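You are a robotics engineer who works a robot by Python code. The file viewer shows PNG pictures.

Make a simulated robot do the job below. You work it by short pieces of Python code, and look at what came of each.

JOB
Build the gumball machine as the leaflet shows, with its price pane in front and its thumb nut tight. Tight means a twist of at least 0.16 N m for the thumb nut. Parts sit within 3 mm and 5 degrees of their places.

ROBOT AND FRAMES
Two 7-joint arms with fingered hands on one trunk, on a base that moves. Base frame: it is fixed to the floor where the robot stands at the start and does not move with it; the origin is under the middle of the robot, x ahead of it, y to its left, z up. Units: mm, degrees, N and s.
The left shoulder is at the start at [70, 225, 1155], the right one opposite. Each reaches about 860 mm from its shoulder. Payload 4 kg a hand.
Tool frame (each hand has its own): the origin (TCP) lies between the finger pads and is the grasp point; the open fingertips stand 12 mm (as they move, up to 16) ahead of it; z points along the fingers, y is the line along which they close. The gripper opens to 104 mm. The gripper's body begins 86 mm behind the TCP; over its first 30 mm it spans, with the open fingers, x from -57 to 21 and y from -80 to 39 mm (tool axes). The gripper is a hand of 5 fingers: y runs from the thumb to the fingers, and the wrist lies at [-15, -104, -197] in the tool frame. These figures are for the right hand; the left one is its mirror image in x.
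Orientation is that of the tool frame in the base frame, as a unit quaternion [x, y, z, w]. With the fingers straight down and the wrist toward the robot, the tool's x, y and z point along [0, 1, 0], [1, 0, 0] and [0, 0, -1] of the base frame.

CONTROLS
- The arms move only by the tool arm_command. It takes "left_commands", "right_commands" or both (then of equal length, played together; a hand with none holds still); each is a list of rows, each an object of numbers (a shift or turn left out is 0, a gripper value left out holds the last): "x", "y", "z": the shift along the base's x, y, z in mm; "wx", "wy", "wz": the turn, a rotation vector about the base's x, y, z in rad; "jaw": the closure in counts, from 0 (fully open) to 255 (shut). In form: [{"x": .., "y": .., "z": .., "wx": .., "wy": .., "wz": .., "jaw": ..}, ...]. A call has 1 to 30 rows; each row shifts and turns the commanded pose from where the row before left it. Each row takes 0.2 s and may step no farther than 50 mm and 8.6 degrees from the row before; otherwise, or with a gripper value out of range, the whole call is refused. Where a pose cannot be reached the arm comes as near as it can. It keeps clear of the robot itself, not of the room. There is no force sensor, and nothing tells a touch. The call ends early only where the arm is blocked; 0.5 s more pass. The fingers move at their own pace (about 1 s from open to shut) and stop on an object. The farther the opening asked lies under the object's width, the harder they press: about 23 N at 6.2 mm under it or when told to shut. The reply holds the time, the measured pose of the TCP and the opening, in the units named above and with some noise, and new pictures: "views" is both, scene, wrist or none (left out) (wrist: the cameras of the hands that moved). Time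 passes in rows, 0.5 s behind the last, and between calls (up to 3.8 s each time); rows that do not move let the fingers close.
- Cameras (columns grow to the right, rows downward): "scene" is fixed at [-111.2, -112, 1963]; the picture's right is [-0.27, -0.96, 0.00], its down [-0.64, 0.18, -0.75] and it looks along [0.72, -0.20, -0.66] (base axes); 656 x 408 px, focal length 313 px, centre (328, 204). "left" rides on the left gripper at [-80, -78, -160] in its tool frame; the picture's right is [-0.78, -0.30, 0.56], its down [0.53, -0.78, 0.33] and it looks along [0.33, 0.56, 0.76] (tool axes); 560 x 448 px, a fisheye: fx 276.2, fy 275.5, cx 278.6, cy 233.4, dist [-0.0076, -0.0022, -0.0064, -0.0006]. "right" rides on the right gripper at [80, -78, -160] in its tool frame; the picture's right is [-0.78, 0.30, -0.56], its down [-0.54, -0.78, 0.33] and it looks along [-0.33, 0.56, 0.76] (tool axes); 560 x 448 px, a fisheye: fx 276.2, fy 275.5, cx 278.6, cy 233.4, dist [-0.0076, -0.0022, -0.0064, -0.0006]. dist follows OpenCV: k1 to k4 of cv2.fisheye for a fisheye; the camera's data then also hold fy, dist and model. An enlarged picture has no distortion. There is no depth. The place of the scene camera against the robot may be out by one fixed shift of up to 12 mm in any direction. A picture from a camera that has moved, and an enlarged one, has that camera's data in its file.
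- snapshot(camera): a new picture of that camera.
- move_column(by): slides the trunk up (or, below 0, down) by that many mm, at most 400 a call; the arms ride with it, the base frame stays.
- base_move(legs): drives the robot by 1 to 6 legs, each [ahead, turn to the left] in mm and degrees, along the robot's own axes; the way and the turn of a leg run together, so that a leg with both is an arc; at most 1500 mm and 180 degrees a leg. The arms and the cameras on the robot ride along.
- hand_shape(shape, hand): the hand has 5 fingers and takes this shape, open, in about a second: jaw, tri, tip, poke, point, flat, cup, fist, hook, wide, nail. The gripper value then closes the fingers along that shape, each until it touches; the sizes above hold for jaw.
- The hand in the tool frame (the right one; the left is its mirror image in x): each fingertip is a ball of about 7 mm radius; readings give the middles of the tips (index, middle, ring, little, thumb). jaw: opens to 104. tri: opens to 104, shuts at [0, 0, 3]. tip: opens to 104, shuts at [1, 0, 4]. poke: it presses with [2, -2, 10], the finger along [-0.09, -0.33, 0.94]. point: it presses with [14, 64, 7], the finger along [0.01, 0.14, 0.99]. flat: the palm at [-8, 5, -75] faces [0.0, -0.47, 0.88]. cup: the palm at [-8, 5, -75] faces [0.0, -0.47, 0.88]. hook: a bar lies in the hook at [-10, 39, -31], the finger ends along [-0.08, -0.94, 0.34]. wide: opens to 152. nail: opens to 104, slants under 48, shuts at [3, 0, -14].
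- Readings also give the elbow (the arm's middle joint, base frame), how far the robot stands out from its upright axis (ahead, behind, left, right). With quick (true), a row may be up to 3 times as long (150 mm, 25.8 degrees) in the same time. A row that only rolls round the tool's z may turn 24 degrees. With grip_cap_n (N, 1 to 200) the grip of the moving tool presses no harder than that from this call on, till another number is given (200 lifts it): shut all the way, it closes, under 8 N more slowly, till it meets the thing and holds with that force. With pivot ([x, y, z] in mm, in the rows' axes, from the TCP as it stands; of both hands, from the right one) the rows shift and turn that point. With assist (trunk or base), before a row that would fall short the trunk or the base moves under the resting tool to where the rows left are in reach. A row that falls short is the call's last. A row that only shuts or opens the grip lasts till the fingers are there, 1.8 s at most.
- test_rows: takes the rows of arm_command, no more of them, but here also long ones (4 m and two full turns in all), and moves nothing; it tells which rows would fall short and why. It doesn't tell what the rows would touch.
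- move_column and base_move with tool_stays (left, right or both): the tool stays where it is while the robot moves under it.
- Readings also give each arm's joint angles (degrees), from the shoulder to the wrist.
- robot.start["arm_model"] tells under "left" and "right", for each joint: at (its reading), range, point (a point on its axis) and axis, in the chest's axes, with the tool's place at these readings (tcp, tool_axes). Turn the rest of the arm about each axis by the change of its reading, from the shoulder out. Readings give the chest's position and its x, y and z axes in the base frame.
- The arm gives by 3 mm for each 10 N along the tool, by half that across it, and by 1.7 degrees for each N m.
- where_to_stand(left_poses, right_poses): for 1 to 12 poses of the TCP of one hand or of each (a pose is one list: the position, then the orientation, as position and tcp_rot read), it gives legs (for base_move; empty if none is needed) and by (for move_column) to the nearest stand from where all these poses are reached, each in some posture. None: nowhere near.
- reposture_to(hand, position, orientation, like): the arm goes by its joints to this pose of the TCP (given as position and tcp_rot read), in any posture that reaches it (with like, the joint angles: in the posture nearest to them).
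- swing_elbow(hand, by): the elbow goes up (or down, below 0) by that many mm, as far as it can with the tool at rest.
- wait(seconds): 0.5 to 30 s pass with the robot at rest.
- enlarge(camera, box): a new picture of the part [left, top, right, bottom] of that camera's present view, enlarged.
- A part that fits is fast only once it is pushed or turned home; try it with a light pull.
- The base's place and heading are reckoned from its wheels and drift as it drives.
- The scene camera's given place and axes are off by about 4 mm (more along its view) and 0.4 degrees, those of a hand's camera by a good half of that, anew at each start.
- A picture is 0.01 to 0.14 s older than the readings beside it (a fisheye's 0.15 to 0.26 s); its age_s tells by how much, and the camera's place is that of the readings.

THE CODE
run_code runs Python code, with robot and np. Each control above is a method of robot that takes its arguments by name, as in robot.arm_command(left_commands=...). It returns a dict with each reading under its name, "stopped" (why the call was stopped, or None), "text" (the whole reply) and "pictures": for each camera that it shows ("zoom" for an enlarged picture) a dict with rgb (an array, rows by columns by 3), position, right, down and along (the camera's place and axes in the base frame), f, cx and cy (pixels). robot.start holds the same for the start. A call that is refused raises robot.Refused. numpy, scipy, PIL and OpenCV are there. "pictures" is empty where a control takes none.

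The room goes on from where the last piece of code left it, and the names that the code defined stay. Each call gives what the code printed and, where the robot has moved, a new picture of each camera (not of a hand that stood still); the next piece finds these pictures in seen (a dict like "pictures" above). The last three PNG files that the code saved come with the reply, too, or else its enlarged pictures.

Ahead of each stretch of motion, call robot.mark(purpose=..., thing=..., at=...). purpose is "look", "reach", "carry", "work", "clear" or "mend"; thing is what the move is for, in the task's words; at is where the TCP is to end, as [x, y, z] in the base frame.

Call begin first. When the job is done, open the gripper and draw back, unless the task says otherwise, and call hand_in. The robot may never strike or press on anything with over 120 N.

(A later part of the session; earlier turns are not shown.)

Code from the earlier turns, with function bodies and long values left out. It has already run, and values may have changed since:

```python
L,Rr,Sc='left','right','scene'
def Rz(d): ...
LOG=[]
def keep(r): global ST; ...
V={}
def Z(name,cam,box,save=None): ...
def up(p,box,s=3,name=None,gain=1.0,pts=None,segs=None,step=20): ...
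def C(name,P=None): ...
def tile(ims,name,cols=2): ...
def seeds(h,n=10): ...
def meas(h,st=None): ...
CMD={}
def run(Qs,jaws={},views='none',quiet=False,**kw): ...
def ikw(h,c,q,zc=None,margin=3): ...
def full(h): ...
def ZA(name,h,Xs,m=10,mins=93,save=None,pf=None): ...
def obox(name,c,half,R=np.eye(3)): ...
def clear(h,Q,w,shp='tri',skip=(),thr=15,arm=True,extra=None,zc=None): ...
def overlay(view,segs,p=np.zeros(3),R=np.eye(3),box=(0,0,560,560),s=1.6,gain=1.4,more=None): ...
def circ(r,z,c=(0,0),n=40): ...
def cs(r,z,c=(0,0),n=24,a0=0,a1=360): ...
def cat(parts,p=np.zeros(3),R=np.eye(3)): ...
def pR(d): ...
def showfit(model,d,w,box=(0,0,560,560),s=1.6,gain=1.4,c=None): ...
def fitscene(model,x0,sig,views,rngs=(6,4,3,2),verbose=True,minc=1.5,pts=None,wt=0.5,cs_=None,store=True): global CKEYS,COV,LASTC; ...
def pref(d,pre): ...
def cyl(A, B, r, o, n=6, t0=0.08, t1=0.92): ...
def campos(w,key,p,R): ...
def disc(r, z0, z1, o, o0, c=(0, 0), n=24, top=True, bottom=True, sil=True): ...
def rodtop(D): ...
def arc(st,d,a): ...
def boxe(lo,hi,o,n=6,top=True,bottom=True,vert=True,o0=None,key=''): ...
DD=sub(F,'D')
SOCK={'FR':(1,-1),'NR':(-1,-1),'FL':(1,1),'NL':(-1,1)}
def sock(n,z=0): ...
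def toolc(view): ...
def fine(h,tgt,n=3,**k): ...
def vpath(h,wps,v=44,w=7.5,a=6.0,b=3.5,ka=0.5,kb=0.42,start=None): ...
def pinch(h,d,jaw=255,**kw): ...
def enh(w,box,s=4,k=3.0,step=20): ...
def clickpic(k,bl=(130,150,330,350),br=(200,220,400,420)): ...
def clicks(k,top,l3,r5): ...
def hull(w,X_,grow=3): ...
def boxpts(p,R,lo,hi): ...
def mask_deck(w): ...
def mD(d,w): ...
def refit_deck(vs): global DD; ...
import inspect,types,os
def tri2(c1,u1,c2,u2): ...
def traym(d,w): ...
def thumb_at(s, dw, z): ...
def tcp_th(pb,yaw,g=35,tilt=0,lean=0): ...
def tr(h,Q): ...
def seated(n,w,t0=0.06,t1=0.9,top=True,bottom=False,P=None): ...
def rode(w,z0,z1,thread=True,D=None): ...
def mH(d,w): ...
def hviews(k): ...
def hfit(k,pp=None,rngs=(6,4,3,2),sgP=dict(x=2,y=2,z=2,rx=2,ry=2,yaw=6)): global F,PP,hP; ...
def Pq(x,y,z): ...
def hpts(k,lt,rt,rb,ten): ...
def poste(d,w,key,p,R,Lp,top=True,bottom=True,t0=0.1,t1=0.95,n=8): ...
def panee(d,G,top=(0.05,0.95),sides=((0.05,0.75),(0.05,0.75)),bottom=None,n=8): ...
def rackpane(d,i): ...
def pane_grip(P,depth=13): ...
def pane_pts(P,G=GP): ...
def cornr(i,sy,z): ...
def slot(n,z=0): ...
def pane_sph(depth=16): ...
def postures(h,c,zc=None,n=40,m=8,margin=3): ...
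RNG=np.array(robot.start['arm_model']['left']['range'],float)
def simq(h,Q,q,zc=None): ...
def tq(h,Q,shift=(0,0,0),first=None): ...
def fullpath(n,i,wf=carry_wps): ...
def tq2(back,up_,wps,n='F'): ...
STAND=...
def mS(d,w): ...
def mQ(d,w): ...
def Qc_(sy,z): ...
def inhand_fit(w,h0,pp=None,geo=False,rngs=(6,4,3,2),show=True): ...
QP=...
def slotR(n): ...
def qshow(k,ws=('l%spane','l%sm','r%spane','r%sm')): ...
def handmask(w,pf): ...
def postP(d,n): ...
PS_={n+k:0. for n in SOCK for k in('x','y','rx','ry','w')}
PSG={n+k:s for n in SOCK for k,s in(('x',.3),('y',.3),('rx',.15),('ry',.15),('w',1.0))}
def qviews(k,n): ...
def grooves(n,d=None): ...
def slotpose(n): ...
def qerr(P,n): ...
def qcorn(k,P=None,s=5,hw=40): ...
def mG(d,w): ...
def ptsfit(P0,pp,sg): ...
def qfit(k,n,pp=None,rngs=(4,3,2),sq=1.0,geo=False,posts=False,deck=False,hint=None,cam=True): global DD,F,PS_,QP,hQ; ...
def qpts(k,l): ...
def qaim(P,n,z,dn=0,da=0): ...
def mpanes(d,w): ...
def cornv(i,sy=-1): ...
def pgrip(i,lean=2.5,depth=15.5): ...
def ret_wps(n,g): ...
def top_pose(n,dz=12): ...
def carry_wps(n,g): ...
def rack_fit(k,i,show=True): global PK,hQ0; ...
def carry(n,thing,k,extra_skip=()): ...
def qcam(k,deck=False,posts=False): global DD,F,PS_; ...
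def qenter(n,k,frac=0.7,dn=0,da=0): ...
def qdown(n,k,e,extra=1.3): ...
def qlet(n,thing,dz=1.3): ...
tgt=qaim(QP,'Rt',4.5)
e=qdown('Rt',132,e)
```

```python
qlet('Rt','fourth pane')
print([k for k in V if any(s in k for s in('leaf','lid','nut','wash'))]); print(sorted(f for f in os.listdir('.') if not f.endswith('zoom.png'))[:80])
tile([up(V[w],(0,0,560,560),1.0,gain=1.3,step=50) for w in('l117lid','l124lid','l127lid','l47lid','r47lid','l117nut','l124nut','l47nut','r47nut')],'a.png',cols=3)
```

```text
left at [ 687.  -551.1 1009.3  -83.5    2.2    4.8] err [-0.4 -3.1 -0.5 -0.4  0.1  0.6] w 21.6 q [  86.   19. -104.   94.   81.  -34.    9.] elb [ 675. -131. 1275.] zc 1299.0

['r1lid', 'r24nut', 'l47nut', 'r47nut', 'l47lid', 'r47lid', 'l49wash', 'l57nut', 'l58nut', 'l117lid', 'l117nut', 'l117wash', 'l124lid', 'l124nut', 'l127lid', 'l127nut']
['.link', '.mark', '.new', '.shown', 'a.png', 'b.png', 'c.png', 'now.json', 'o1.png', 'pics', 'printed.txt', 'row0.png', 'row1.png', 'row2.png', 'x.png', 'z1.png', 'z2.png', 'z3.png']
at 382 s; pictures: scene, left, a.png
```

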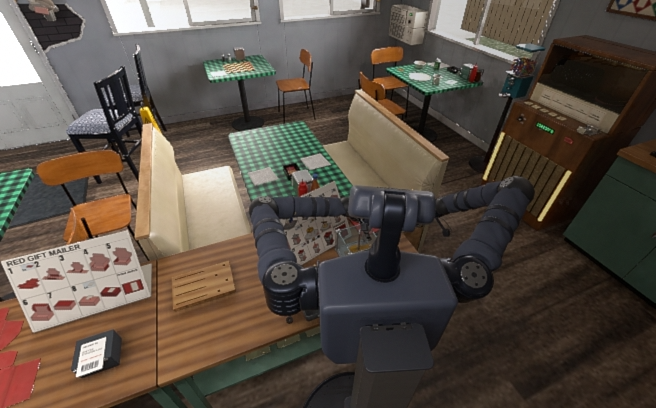

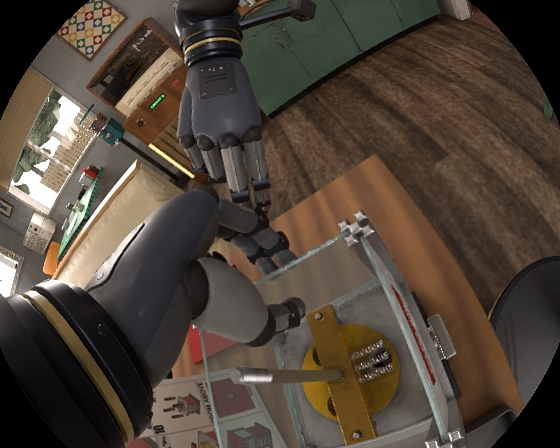

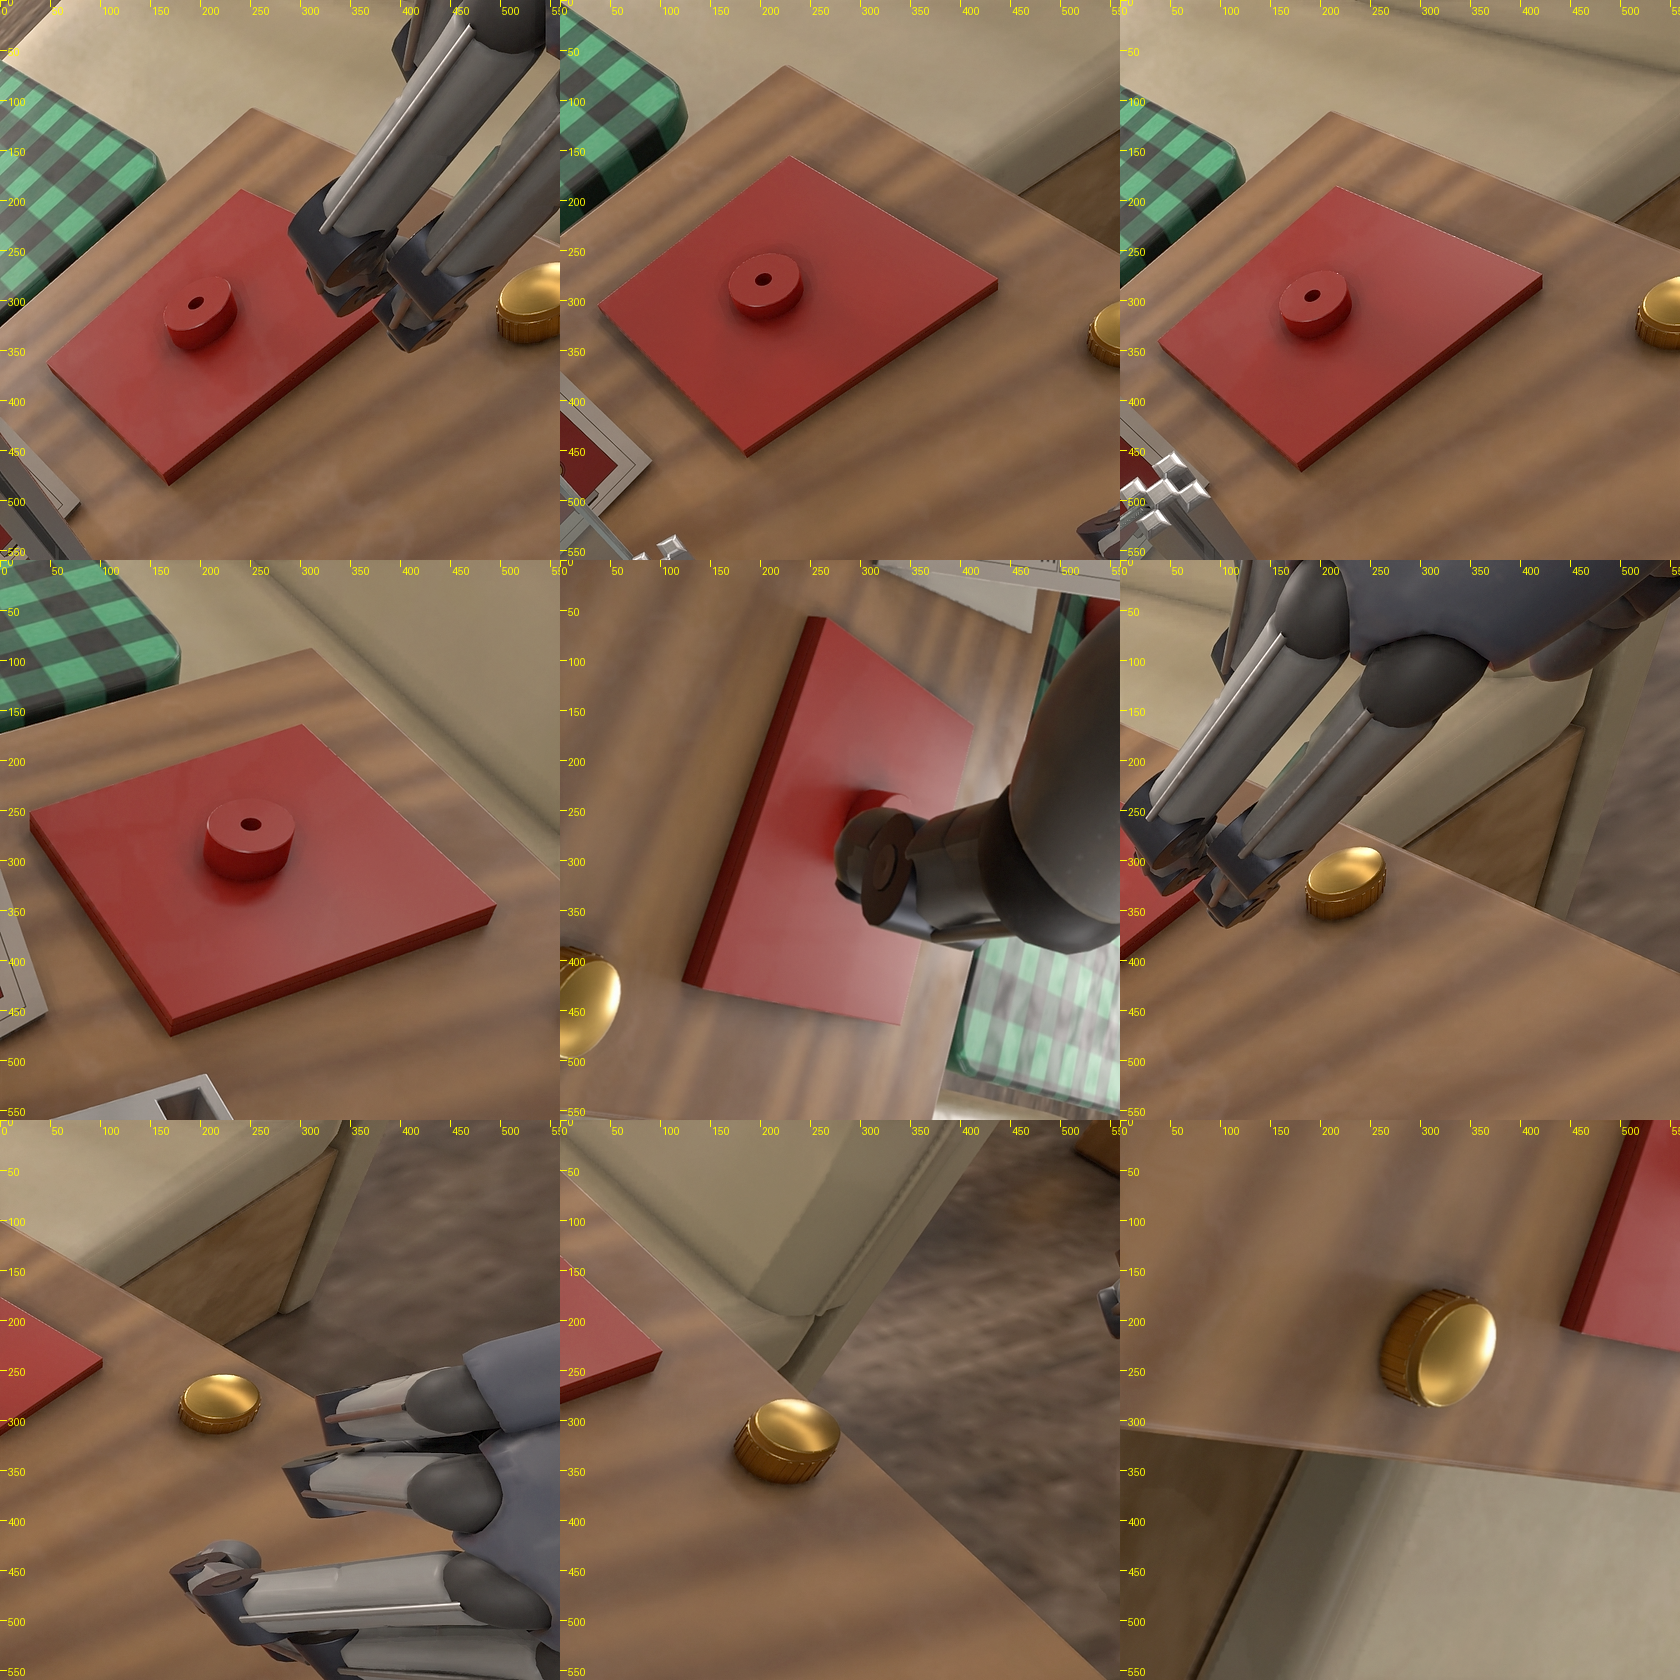

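```python
pf=full(Rr); ZA('r133lid',Rr,[[982+a*95,-662+b*95,790] for a in(1,-1) for b in(1,-1)],m=4,pf=pf); ZA('r133nut',Rr,[[850,-765,790]],pf=pf); Z('r133deck',Rr,(150,50,320,220))
x0={**pref(DD,'D'),**PS_}; fitscene(mG,x0,{k_:0.02 for k_ in x0},['r133deck'],rngs=(10,7,5,3,2),cs_=(1.5,0.3))
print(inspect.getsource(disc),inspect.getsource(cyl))
def lidm(d,w,boss=True,hole=True,plate=True):
    # origin: middle of the plate's top face
    p,R=pR(d); o,o0=campos(w,'lid',p,R); h=d['h']; parts=[]
    if plate: parts+=boxe((-h,-h,-d['t']),(h,h,0),o,n=(10,10,2),o0=o0)
    if boss: parts+=disc(d['rb'],0,d['hb'],o,o0,n=24)
    if hole and o0[2]>d['hb']+40: parts.append(cs(d['rh'],d['hb'],n=10))
    return cat(parts,p,R)
lc=lambda sx,sy:(lambda d:pR(d)[0]+pR(d)[1]@[sx*d['h'],sy*d['h'],0]); lh=lambda d:pR(d)[0]+pR(d)[1]@[0,0,d['hb']]
pp=[]
for w,l in{'l117lid':[(48,362),(241,189),None,(165,473),(196,302)],'l124lid':[(38,304),(230,155),(438,278),(186,450),(203,279)],'l127lid':[(38,341),(217,186),(422,274),(178,463),(192,296)]}.items():
    pp+=[(w,f,uv) for f,uv in zip([lc(1,1),lc(1,-1),lc(-1,-1),lc(-1,1),lh],l) if uv]
x0=dict(x=982,y=-662,z=791,yaw=7,h=80,t=10.4,rb=18,hb=20,rh=4.5); sg=dict(x=10,y=10,z=3,yaw=5,h=5,t=2,rb=3,hb=4,rh=1)
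LD=fitscene(lidm,x0,sg,[],rngs=(0,),pts=pp,store=False,cs_=(0.8,0.15))
vs=['l117lid','l124lid','l127lid','r133lid']
LD=fitscene(lidm,LD,sg,vs,rngs=(6,4,3,2),pts=pp,store=False,cs_=(0.8,0.15))
tile([showfit(lidm,LD,w,s=1.4,gain=1.3) for w in vs],'a.png',cols=2)
```

```text
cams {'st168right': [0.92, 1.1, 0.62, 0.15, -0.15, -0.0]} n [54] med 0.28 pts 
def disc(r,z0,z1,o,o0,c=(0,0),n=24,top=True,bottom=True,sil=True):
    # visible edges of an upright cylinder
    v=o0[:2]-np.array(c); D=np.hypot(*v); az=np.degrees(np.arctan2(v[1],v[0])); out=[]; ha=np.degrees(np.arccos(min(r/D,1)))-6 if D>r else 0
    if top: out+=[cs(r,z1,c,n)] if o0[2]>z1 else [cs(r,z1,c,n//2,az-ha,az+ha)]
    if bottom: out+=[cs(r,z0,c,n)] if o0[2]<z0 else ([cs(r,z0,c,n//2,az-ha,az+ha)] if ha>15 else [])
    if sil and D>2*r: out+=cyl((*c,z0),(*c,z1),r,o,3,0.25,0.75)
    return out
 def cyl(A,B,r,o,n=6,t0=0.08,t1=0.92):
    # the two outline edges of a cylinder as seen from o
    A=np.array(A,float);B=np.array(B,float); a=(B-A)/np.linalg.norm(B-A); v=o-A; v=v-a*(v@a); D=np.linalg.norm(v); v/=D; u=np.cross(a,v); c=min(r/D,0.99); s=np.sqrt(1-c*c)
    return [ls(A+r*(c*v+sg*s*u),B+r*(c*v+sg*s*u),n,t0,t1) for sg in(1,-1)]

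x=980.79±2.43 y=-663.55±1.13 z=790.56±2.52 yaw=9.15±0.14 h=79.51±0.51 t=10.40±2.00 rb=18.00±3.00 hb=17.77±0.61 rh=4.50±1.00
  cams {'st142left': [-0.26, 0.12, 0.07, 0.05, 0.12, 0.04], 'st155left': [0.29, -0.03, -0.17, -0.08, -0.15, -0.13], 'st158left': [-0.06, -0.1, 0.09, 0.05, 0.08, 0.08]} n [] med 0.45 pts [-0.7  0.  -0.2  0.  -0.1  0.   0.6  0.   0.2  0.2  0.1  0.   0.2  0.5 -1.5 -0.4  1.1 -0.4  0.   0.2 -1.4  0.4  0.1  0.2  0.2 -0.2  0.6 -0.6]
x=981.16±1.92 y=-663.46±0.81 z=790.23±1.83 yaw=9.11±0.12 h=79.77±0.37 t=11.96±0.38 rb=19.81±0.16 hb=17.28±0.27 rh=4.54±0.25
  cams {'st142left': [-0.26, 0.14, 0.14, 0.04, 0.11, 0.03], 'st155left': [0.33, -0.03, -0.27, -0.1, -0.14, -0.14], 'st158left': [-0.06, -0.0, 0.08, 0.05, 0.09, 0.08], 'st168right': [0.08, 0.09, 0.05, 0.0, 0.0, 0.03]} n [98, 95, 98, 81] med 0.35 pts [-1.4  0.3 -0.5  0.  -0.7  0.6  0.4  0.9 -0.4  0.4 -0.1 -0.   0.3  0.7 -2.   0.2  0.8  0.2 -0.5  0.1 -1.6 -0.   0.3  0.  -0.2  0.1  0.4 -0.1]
at 382 s; pictures: a.png
```

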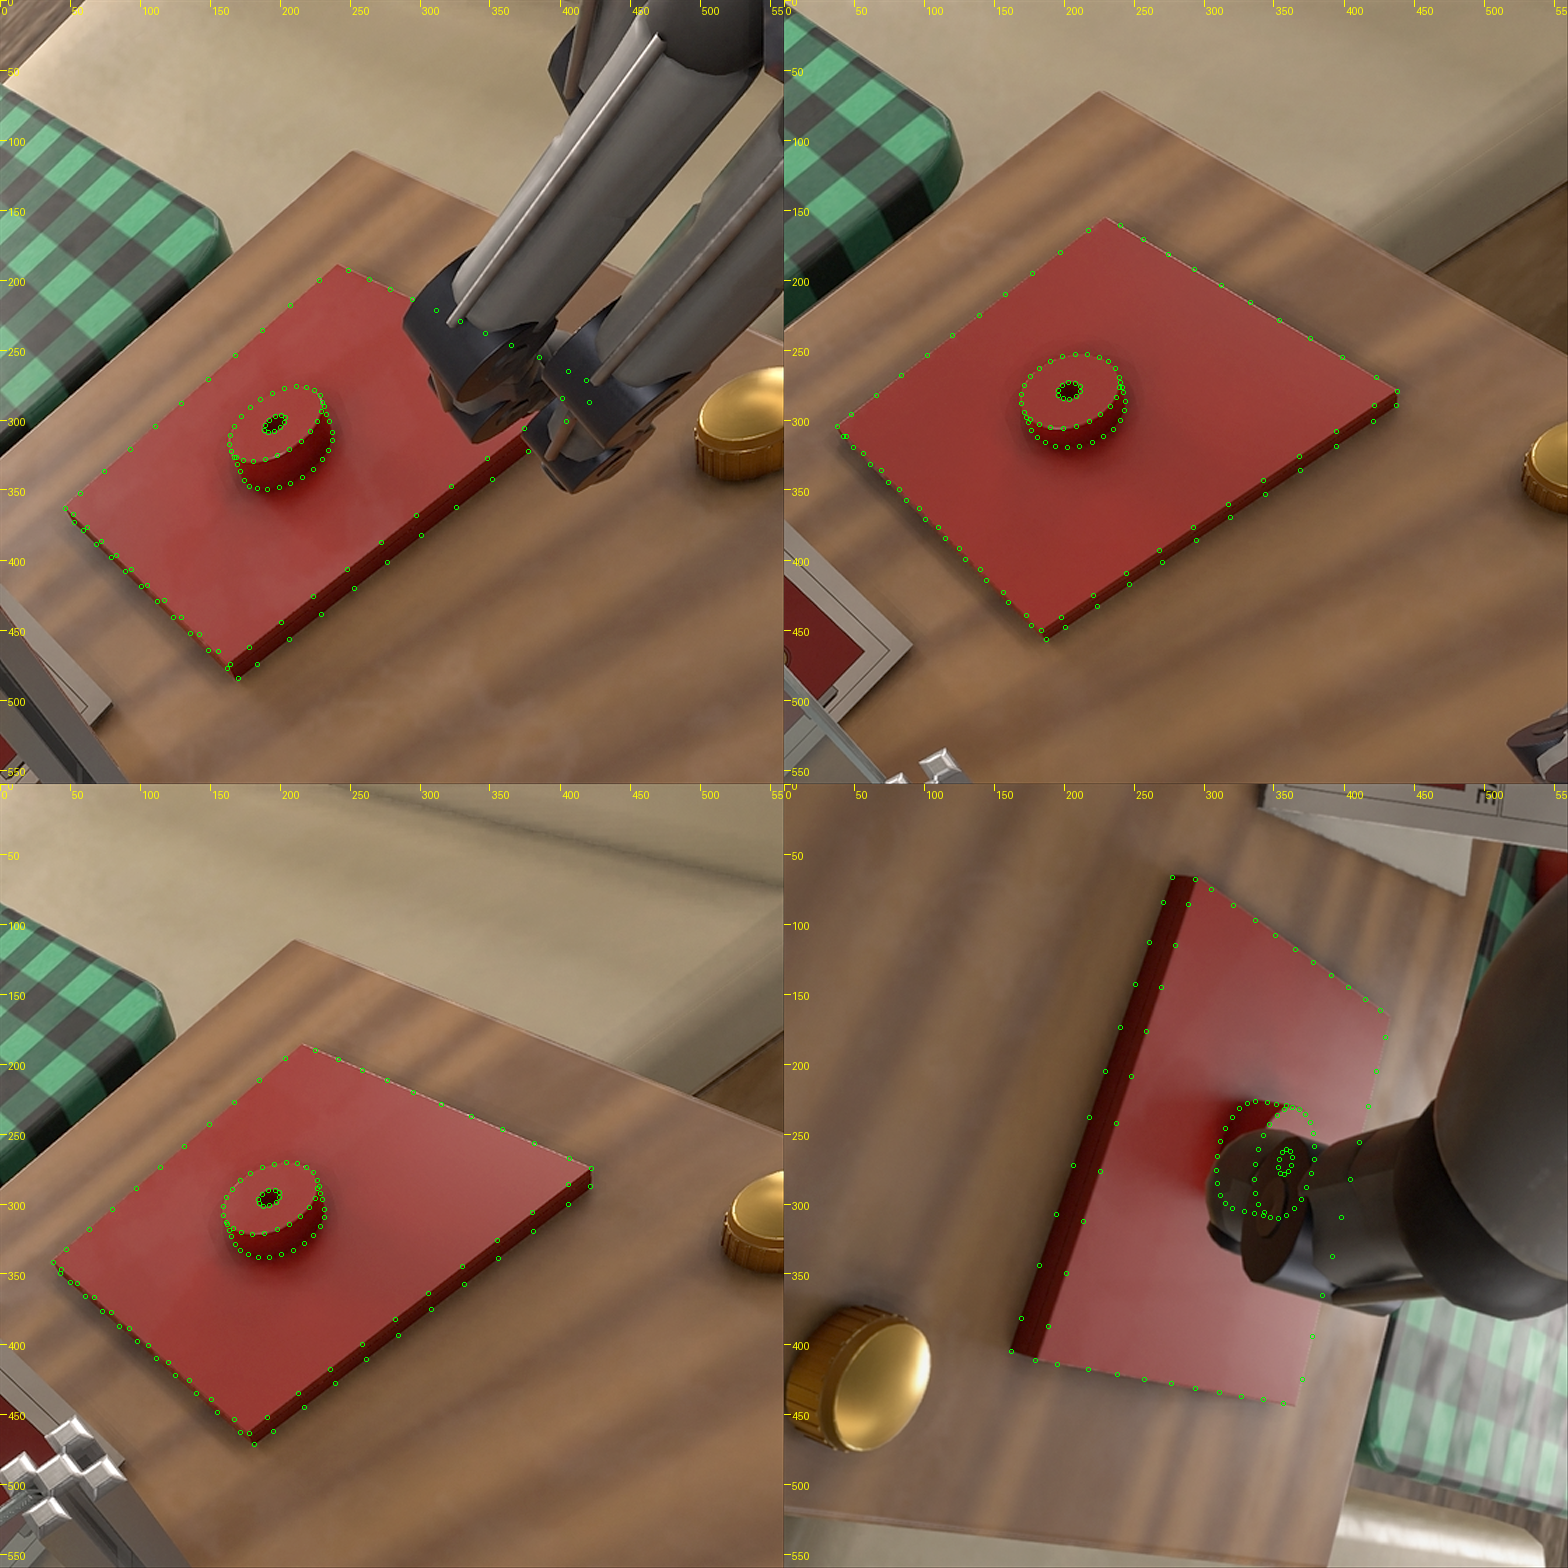

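```python
LD=fitscene(lidm,dict(LD,z=792.4),dict(sg,z=0.2),vs,rngs=(4,3,2),pts=pp,store=False,cs_=(0.8,0.15))
def nutm(d,w):
    p,R=pR(d); o,o0=campos(w,'nut',p,R)   # origin: middle of the bottom
    return cat(disc(d['r'],0,d['h1'],o,o0,n=24,top=False)+[cs(d['r2'],d['h2'],n=24)],p,R)
print(tri2(C('l124nut'),(220,278),C('r47nut'),(338,235)),tri2(C('l117nut'),(224,312),C('l47nut'),(236,306)))
tile([up(V[w],b,s,gain=1.5,step=20) for w,b,s in(('r133nut',(180,140,420,380),2.3),('l117nut',(150,250,290,390),4),('l47nut',(160,250,300,390),4),('l49wash',(140,140,420,420),2),('l117wash',(200,200,360,360),3.5),('r24nut',(140,140,420,420),2))],'a.png',cols=3)
```

```text
x=979.39±1.05 y=-663.26±0.79 z=792.38±0.20 yaw=9.10±0.12 h=79.39±0.17 t=12.04±0.38 rb=19.74±0.14 hb=17.14±0.26 rh=4.51±0.26
  cams {'st142left': [-0.29, 0.04, 0.09, 0.01, 0.11, 0.04], 'st155left': [0.43, 0.01, -0.28, -0.09, -0.17, -0.14], 'st158left': [-0.0, -0.01, -0.09, 0.03, 0.07, 0.08], 'st168right': [0.3, 0.01, 0.18, -0.03, -0.07, 0.04]} n [92, 97, 103, 84] med 0.35 pts [-1.4  0.2 -0.5  0.  -0.7  0.5  0.4  0.9 -0.4  0.4 -0.1 -0.1  0.3  0.7 -2.1  0.2  0.8  0.3 -0.6  0.  -1.6 -0.1  0.4 -0.  -0.3  0.1  0.4 -0.1]
(array([ 853.8, -774.5,  799.6]), np.float64(0.5)) (array([ 860.4, -778. ,  793.1]), np.float64(0.0))
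at 382 s; pictures: a.png
```

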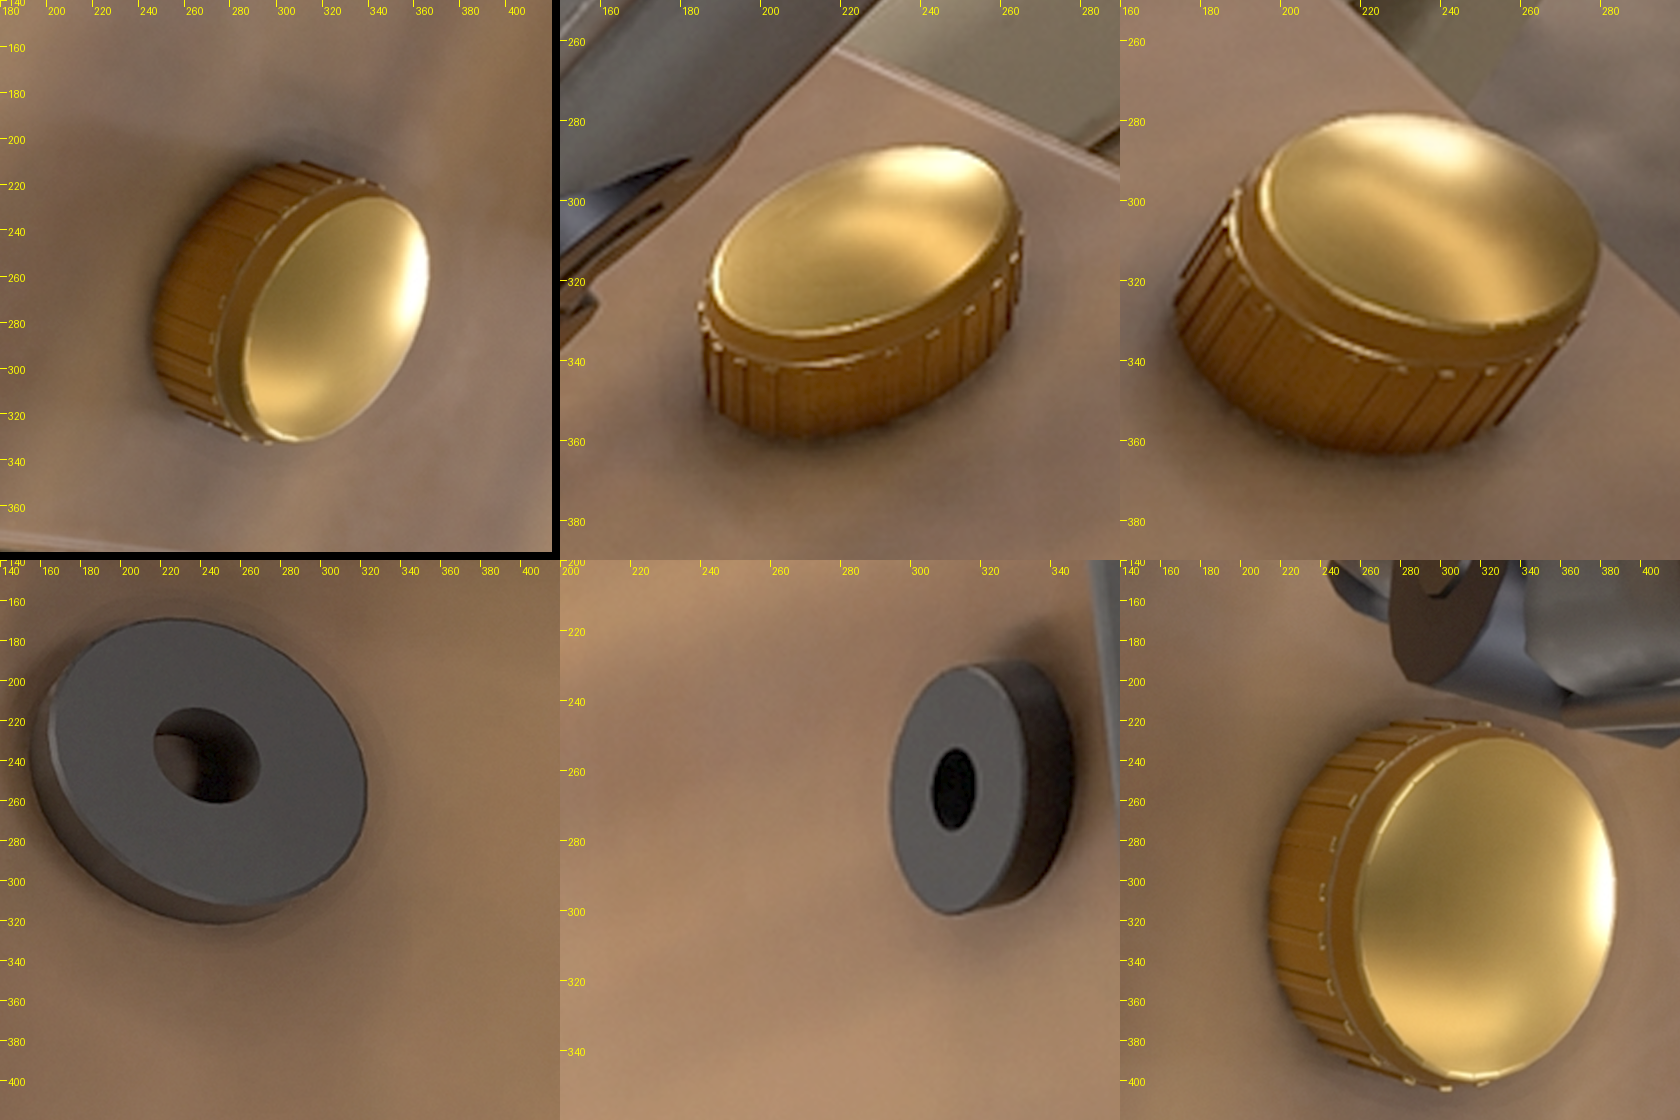

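```python
def nutm(d,w):
    p,R=pR(d); o,o0=campos(w,'nut',p,R)   # origin: middle of the bottom
    return cat(disc(d['r'],0,d['h1'],o,o0,n=24,top=False)+[cs(d['r2'],d['h2'],n=24)],p,R)
nt=lambda d:pR(d)[0]+pR(d)[1]@[0,0,d['h2']]
ppn=[('r133nut',nt,(326,278)),('l117nut',nt,(226,310)),('l124nut',nt,(221,277))]
x0=dict(x=854,y=-775,z=780.5,r=17,h1=14,r2=16,h2=19); sgn=dict(x=5,y=5,z=.2,r=2,h1=.01,r2=2,h2=3)
NT=fitscene(nutm,x0,sgn,[],rngs=(0,),pts=ppn,store=False,cs_=(0.8,0.15))
vn=['r133nut','l117nut','l124nut','l127nut']
NT=fitscene(nutm,NT,sgn,vn,rngs=(7,5,4,3,2),store=False,cs_=(0.8,0.15))
def washm(d,w):
    p,R=pR(d); o,o0=campos(w,'wash',p,R)   # origin: middle of the bottom
    return cat(disc(d['r'],0,d['t'],o,o0,n=24)+([cs(d['rh'],d['t'],n=12)] if o0[2]>d['t']+25 else []),p,R)
wt_=lambda d:pR(d)[0]+pR(d)[1]@[0,0,d['t']]
x0=dict(x=548,y=-151,z=780.6,r=13,t=8,rh=4.5); sgw=dict(x=5,y=5,z=.3,r=2,t=2,rh=1)
WS=fitscene(washm,x0,sgw,[],rngs=(0,),pts=[('l49wash',wt_,(243,238)),('l117wash',wt_,(312,265))],store=False,cs_=(1.2,0.2))
WS=fitscene(washm,WS,sgw,['l49wash','l117wash'],rngs=(9,7,5,4,3,2),store=False,cs_=(1.2,0.2))
tile([showfit(washm,WS,'l49wash',box=(140,140,420,420),s=2),showfit(washm,WS,'l117wash',box=(240,200,380,340),s=4)]+[showfit(nutm,NT,w,box=b,s=s,c=C(w)) for w,b,s in(('r133nut',(200,160,420,380),2.5),('l117nut',(150,250,290,390),4))],'a.png',cols=2)
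```

```text
x=854.03±1.71 y=-775.99±1.03 z=780.49±0.20 r=17.00±2.00 r2=16.00±2.00 h2=16.65±1.98
  cams {'st168right': [0.25, 0.12, 0.04, 0.02, -0.05, 0.04], 'st142left': [-0.31, 0.01, 0.27, 0.04, 0.12, 0.04], 'st155left': [0.35, 0.15, -0.36, 0.02, -0.17, -0.05]} n [] med 0.26 pts [ 0.1  0.1 -0.3  0.   0.3  0.1]
x=853.95±0.93 y=-775.99±0.81 z=780.48±0.20 r=16.34±0.17 r2=15.00±0.11 h2=16.93±0.44
  cams {'st168right': [0.12, 0.12, 0.06, 0.01, -0.03, 0.02], 'st142left': [-0.24, -0.08, 0.17, 0.0, 0.09, 0.05], 'st155left': [0.35, 0.21, -0.39, 0.04, -0.18, -0.07], 'st158left': [-0.13, -0.03, 0.08, -0.0, 0.04, 0.01]} n [32, 33, 37, 35] med 0.23 pts 
x=548.62±1.25 y=-150.56±1.41 z=780.61±0.30 r=13.00±2.00 t=8.51±1.58 rh=4.50±1.00
  cams {'st60left': [0.09, 0.16, -0.1, 0.02, -0.02, -0.01], 'st142left': [0.2, -0.11, 0.13, -0.05, -0.05, 0.03]} n [] med 0.12 pts [ 0.   0.   0.1 -0.1]
x=548.63±1.23 y=-150.56±1.32 z=780.61±0.30 r=13.96±0.10 t=9.10±0.43 rh=4.61±0.13
  cams {'st60left': [0.22, 0.02, -0.09, 0.0, -0.03, 0.01], 'st142left': [-0.11, -0.19, 0.11, -0.06, 0.02, -0.03]} n [51, 47] med 0.17 pts
at 382 s; pictures: a.png
```

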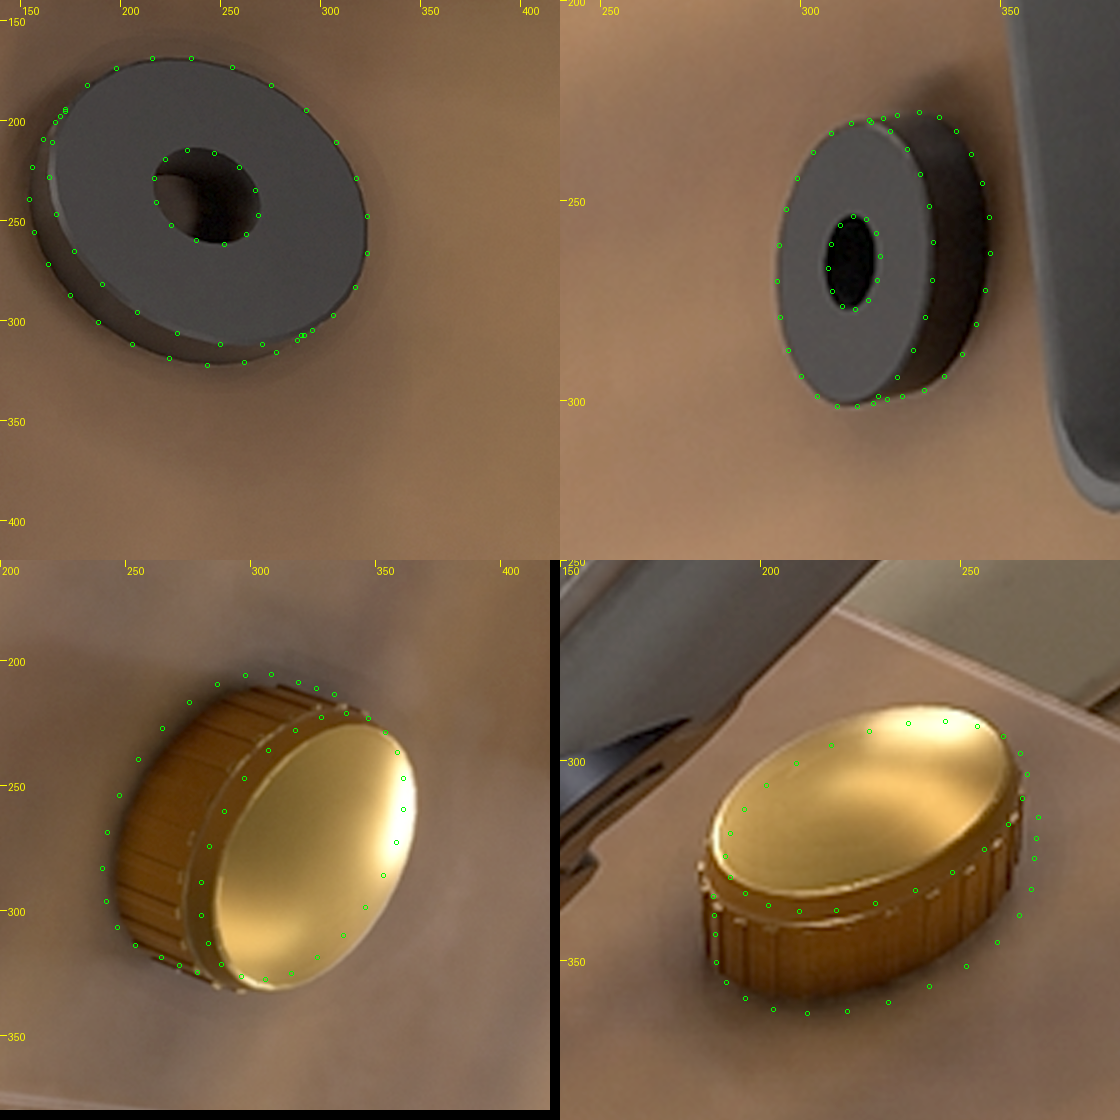

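```python
S1=tuple(STAND); RT=rodtop(DD); print(RT,S1,ST['trunk travel left (down, up)'])
RNGR=np.array(robot.start['arm_model']['right']['range'],float); print(RNGR.T)
def best(h,c,zc,n=14):
    rg=RNG if h==L else RNGR; out=None
    for sd in seeds(h,n):
        q,e,ea,el=ikw(h,c,sd,zc=zc,margin=2)
        if e<0.7 and ea<0.4:
            m=np.minimum(q-rg[:,0],rg[:,1]-q).min()
            if out is None or m>out[0]: out=(m,q)
    return out
PSR=dict(lid=[979,-663,804,30,0,0],lidT=[*RT[:2],1110,26,0,0],nut=[854,-776,793,20,0,0],nutT=[*RT[:2],1090,120,0,0])
PSL=dict(wa=[548.6,-150.6,791,-30,0,0],waT=[*RT[:2],1090,-40,0,0])
for d_,a_ in[(90,0),(120,0),(100,10),(80,15),(110,20),(70,25)]:
    STAND=arc(S1,d_,a_)
    for zc in(1296,1360):
        row=f'{d_} {a_} {zc} '
        for h,P in((Rr,PSR),(L,PSL)):
            for k,c in P.items(): b=best(h,np.array(c,float),zc,8); row+=f'| {k} '+(f'm{b[0]:.0f} q4 {b[1][3]:.0f} ' if b else '-- ')
        print(row)
STAND=S1
```

```text
[ 685.01 -484.32 1074.57] (226.1, -347.5, -12.949526022046124) [-792.0, 148.0]
[[ -66.  -23. -147.    2. -164. -115. -172.]
 [ 170.  147.  147.  144.  164.  115.  172.]]
90 0 1296 | lid -- | lidT m7 q4 137 | nut m59 q4 61 | nutT m29 q4 105 | wa m16 q4 128 | waT m13 q4 131 
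90 0 1360 | lid -- | lidT m8 q4 136 | nut m42 q4 44 | nutT m32 q4 104 | wa m30 q4 114 | waT m15 q4 129 
120 0 1296 | lid m33 q4 35 | lidT m2 q4 142 | nut m67 q4 70 | nutT m32 q4 112 | wa m16 q4 128 | waT m9 q4 135 
120 0 1360 | lid -- | lidT m3 q4 141 | nut m53 q4 55 | nutT m34 q4 110 | wa m30 q4 114 | waT m10 q4 134 
100 10 1296 | lid m43 q4 45 | lidT -- | nut m70 q4 72 | nutT m27 q4 117 | wa m16 q4 128 | waT m15 q4 124 
100 10 1360 | lid m9 q4 11 | lidT -- | nut m56 q4 58 | nutT m28 q4 116 | wa m30 q4 114 | waT m22 q4 122 
80 15 1296 | lid m41 q4 43 | lidT -- | nut m69 q4 71 | nutT m27 q4 117 | wa m18 q4 126 | waT m24 q4 116 
80 15 1360 | lid -- | lidT -- | nut m54 q4 56 | nutT m28 q4 116 | wa m31 q4 113 | waT m26 q4 115 
110 20 1296 | lid m59 q4 61 | lidT -- | nut m65 q4 79 | nutT m16 q4 128 | wa m17 q4 127 | waT m21 q4 117 
110 20 1360 | lid m42 q4 44 | lidT -- | nut m64 q4 66 | nutT m18 q4 126 | wa m30 q4 114 | waT m22 q4 115 
70 25 1296 | lid m49 q4 51 | lidT -- | nut m69 q4 73 | nutT m21 q4 123 | wa m21 q4 123 | waT m16 q4 106 
70 25 1360 | lid m28 q4 30 | lidT -- | nut m57 q4 59 | nutT m22 q4 122 | wa m34 q4 110 | waT m18 q4 105
at 382 s; pictures: none, as the robot has not moved
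```

```python
def spinrange(zc,z=1075,h=Rr,step=10):
    rg=RNGR; res=[]
    for sd in seeds(h,10):
        c=np.array([*RT[:2],z,120,0,0.]); q0,e,ea,el=ikw(h,c,sd,zc=zc,margin=3)
        if e>0.7 or ea>0.4: continue
        lim=[]
        for s in(1,-1):
            q=q0.copy(); y=120
            while abs(y-120)<400:
                q,e,ea,el=ikw(h,np.r_[c[:3],y+s*step,0,0],q,zc=zc,margin=3)
                if e>0.7 or ea>0.4: break
                y+=s*step
            lim.append(y)
        res.append((lim[0]-lim[1],lim,q0.round(0).tolist()))
    return sorted(res,reverse=True)[:1]
PSR=dict(lid=[979,-663,804,-21,0,0],lidT=[*RT[:2],1110,65,0,0],lidD=[*RT[:2],1045,65,0,0],nut=[854,-776,793,10,0,0])
for d_,a_ in[(95,0),(110,0),(70,12),(85,12),(60,20),(40,28)]:
    STAND=arc(S1,d_,a_)
    for zc in(1296,):
        row=f'{d_} {a_} {zc} '
        for h,P in((Rr,PSR),):
            for k,c in P.items(): b=best(h,np.array(c,float),zc,8); row+=f'| {k} '+(f'm{b[0]:.0f} q4 {b[1][3]:.0f} ' if b else '-- ')
        print(row)
    for zc in(1296,1370,1440): print('     ',zc,spinrange(zc))
STAND=S1
for zc in(1296,1370,1440): print('here',zc,spinrange(zc))
```

```text
95 0 1296 | lid m33 q4 39 | lidT m16 q4 128 | lidD m17 q4 127 | nut m65 q4 67 
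      1296 [(360, [420, 60], [68.0, 30.0, -67.0, 106.0, -73.0, 87.0, 121.0])]
      1370 [(390, [430, 40], [68.0, 32.0, -80.0, 104.0, -75.0, 77.0, 114.0])]
      1440 [(390, [430, 40], [60.0, 30.0, -81.0, 99.0, -81.0, 74.0, 108.0])]
110 0 1296 | lid m37 q4 47 | lidT m13 q4 131 | lidD m14 q4 130 | nut m68 q4 71 
      1296 [(350, [420, 70], [123.0, 19.0, -136.0, 110.0, -16.0, 46.0, 82.0])]
      1370 [(390, [430, 40], [71.0, 33.0, -84.0, 107.0, -74.0, 72.0, 115.0])]
      1440 [(390, [430, 40], [64.0, 32.0, -88.0, 102.0, -79.0, 68.0, 109.0])]
70 12 1296 | lid m49 q4 51 | lidT m11 q4 133 | lidD m12 q4 132 | nut m68 q4 70 
      1296 [(280, [340, 60], [75.0, 50.0, -75.0, 112.0, -66.0, 78.0, 118.0])]
      1370 [(390, [430, 40], [38.0, 35.0, -39.0, 110.0, -91.0, 99.0, 117.0])]
      1440 [(390, [430, 40], [22.0, 21.0, -23.0, 105.0, -110.0, 111.0, 104.0])]
85 12 1296 | lid m54 q4 56 | lidT m8 q4 136 | lidD m9 q4 135 | nut m70 q4 74 
      1296 [(260, [330, 70], [66.0, 49.0, -66.0, 116.0, -70.0, 82.0, 122.0])]
      1370 [(300, [340, 40], [115.0, 36.0, -142.0, 113.0, -31.0, 39.0, 86.0])]
      1440 [(330, [260, -70], [54.0, 47.0, -74.0, 108.0, 98.0, -71.0, -70.0])]
60 20 1296 | lid m56 q4 58 | lidT m7 q4 137 | lidD m8 q4 136 | nut m71 q4 73 
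      1296 [(250, [320, 70], [58.0, 59.0, -55.0, 117.0, -70.0, 84.0, 121.0])]
      1370 [(290, [330, 40], [115.0, 50.0, -142.0, 114.0, -40.0, 43.0, 91.0])]
      1440 [(340, [270, -70], [34.0, 52.0, -49.0, 109.0, 93.0, -80.0, -71.0])]
40 28 1296 | lid m58 q4 60 | lidT m6 q4 138 | lidD m7 q4 137 | nut m70 q4 72 
      1296 [(250, [310, 60], [-63.0, 108.0, 54.0, 119.0, -51.0, 63.0, 106.0])]
      1370 [(270, [320, 50], [84.0, 73.0, -102.0, 116.0, -62.0, 61.0, 105.0])]
      1440 [(340, [270, -70], [25.0, 62.0, -41.0, 111.0, 97.0, -75.0, -74.0])]
here 1296 [(380, [410, 30], [77.0, 24.0, -75.0, 83.0, -67.0, 89.0, 105.0])]
here 1370 [(380, [410, 30], [80.0, 24.0, -91.0, 80.0, -61.0, 76.0, 96.0])]
here 1440 [(350, [410, 60], [100.0, 8.0, -142.0, 74.0, -11.0, 53.0, 64.0])]
at 382 s; pictures: none, as the robot has not moved
```

```python
hd=Rz(STAND[2])[:,0]; D_=105
obox('lid',(LD['x'],LD['y'],786.6),(79.4,79.4,6),Rz(LD['yaw'])); obox('boss',(LD['x'],LD['y'],801),(14,14,8.6)); obox('nut',(NT['x'],NT['y'],789),(13,13,8.5)); obox('washer',(WS['x'],WS['y'],785),(10,10,4.5))
cu=CMD[L]+[-8,10,96,0,0,0]
Q=vpath(L,[CMD[L]+[0,0,30,0,0,0],cu],v=34,a=9,b=9); clear(L,Q,20,thr=15)
rideL=[cu+np.r_[hd*s,0,0,0] for s in np.linspace(0,D_,6)]; rideR=[CMD[Rr]+np.r_[hd*s,0,0,0] for s in np.linspace(0,D_,6)]
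clear(L,rideL,20,thr=40); clear(Rr,rideR,66,thr=60)
robot.mark(purpose='clear',thing='fourth pane',at=cu[:3].tolist())
run({L:Q})
robot.mark(purpose='reach',thing='lid',at=[LD['x'],LD['y'],804.])
r=keep(robot.base_move(legs=[[D_,0]])); print(r['stopped'],r['robot x, y, heading'],r['chest position'])
STAND=(r['chest position'][0],r['chest position'][1],float(np.degrees(np.arctan2(r['chest axes'][0][1],r['chest axes'][0][0])))); print(STAND)
for h in(L,Rr): print(CMD[h]+np.r_[hd*D_,0,0,0],meas(h),np.round(ST[h+'_joint angles']))
```

```text
clear: fing/paneRt 7@0, thumb/paneRt 10@0, thumb/rod 14@0
clear: thumb/rod 38@0
clear: all > 60
left at [ 677.9 -539.2 1105.7  -83.5    2.2    4.8] err [-1.5 -1.2 -0.1 -0.4  0.1  0.6] w 21.6 q [ 95.  22. -98. 101.  88. -42.  10.] elb [ 672. -107. 1327.] zc 1304.9
None [327.1, -372.9, -13.0] [332.8, -373.8, 1304.4]
(332.8, -373.8, -12.943942218622935)
[ 781.76 -561.58 1105.84  -83.05    2.1     4.17] [ 786.5  -563.4  1102.7   -83.47    2.45    4.69] [ 95.  22. -98. 101.  88. -42.  10.]
[ 822.33 -723.53  985.     91.    -30.      0.  ] [ 825.   -725.8   983.2    90.53  -29.66    0.21] [-67. 137.  25.  92.  14.  29.  25.]
at 385 s; pictures: scene, right, left
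```

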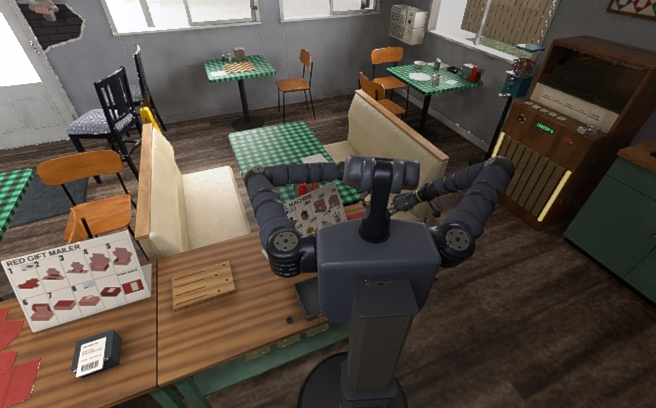

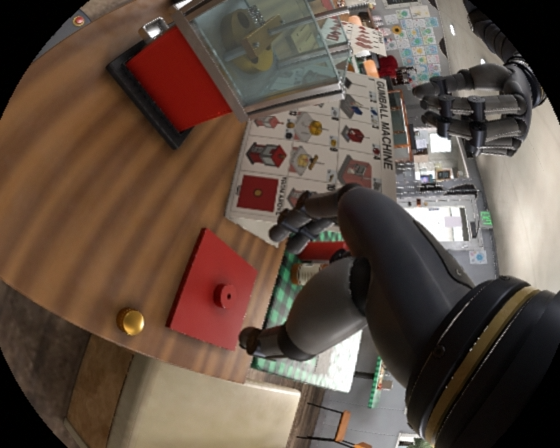

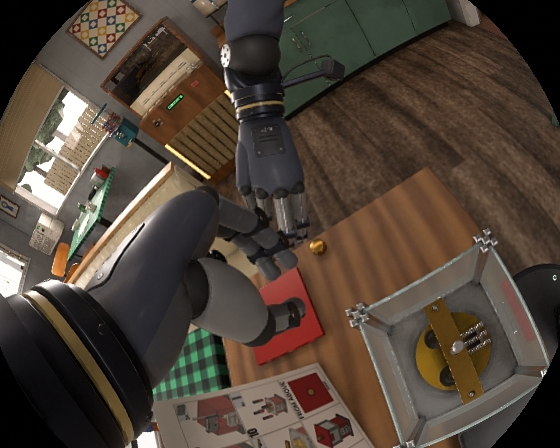

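```python
STAND=(327.6,-370.5,-12.97); LOG.append(dict(LOG[-1]))
for h in(L,Rr): CMD[h]=CMD[h]+np.r_[101.6,-22.6,0,0,0,0]
CMD[Rr][:3]+=[-1.5,-1,0]
pf=full(L); tops=np.array([sock(s,109) for s in SOCK]); lidX=[[LD['x']+a*90,LD['y']+b*90,790] for a in(1,-1) for b in(1,-1)]
ZA('l134m',L,np.vstack([tops,[sock(s,0) for s in SOCK]]),m=10,pf=pf); handmask('l134m',pf); ZA('l134rod',L,[RT],pf=pf); ZA('l134nut',L,[[854,-776,790]],pf=pf); print(toolc('l134m'))
pf=full(Rr); ZA('r134lid',Rr,lidX,m=4,pf=pf); ZA('r134nut',Rr,[[854,-776,790]],pf=pf); print(toolc('r134lid'))
x0={**pref(DD,'D'),**PS_}; sg={k_:0.02 for k_ in x0}; sg.update(PSG); sg['Dyaw']=0.5
F=fitscene(mG,x0,sg,['l134m'],rngs=(12,9,7,5,3,2),cs_=(2,0.25))
L2=fitscene(lidm,LD,{k:0.02 for k in LD},['r134lid'],rngs=(12,9,6,4,3,2),cs_=(2,0.2))
tile([showfit(mG,F,'l134m',s=1.4,c=C('l134m')),showfit(lidm,L2,'r134lid',s=1.4),overlay('l134rod',[circ(3.95,0),circ(3,0)],RT,box=(180,180,380,380),s=3.9),showfit(nutm,NT,'r134nut',box=(140,140,420,420),s=2.8,c=C('r134nut'))],'a.png',cols=2)
```

```text
[ 787.04 -562.83 1102.9   -83.27    2.44    4.58]
[ 824.56 -726.09  982.23   90.65  -29.64    0.24]
Dyaw=5.11±0.26 FRx=0.01±0.29 FRy=0.09±0.30 FRrx=-0.03±0.15 FRry=0.00±0.15 FRw=-0.01±0.98 NRx=-0.34±0.29 NRy=0.02±0.29 NRrx=-0.01±0.15 NRry=-0.08±0.15 NRw=0.06±0.98 FLx=0.01±0.29 FLy=-0.03±0.29 FLrx=0.00±0.15 FLry=-0.02±0.15 FLw=0.09±0.96 NLx=-0.07±0.29 NLy=0.04±0.29 NLrx=-0.02±0.14 NLry=-0.03±0.15 NLw=-0.07±0.93
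  cams {'st171left': [0.76, -1.92, -0.66, -0.02, -0.18, 0.07]} n [116] med 0.97 pts 

  cams {'st171right': [1.05, -4.97, -3.08, -0.31, -0.1, -0.05]} n [78] med 0.93 pts
at 385 s; pictures: a.png
```

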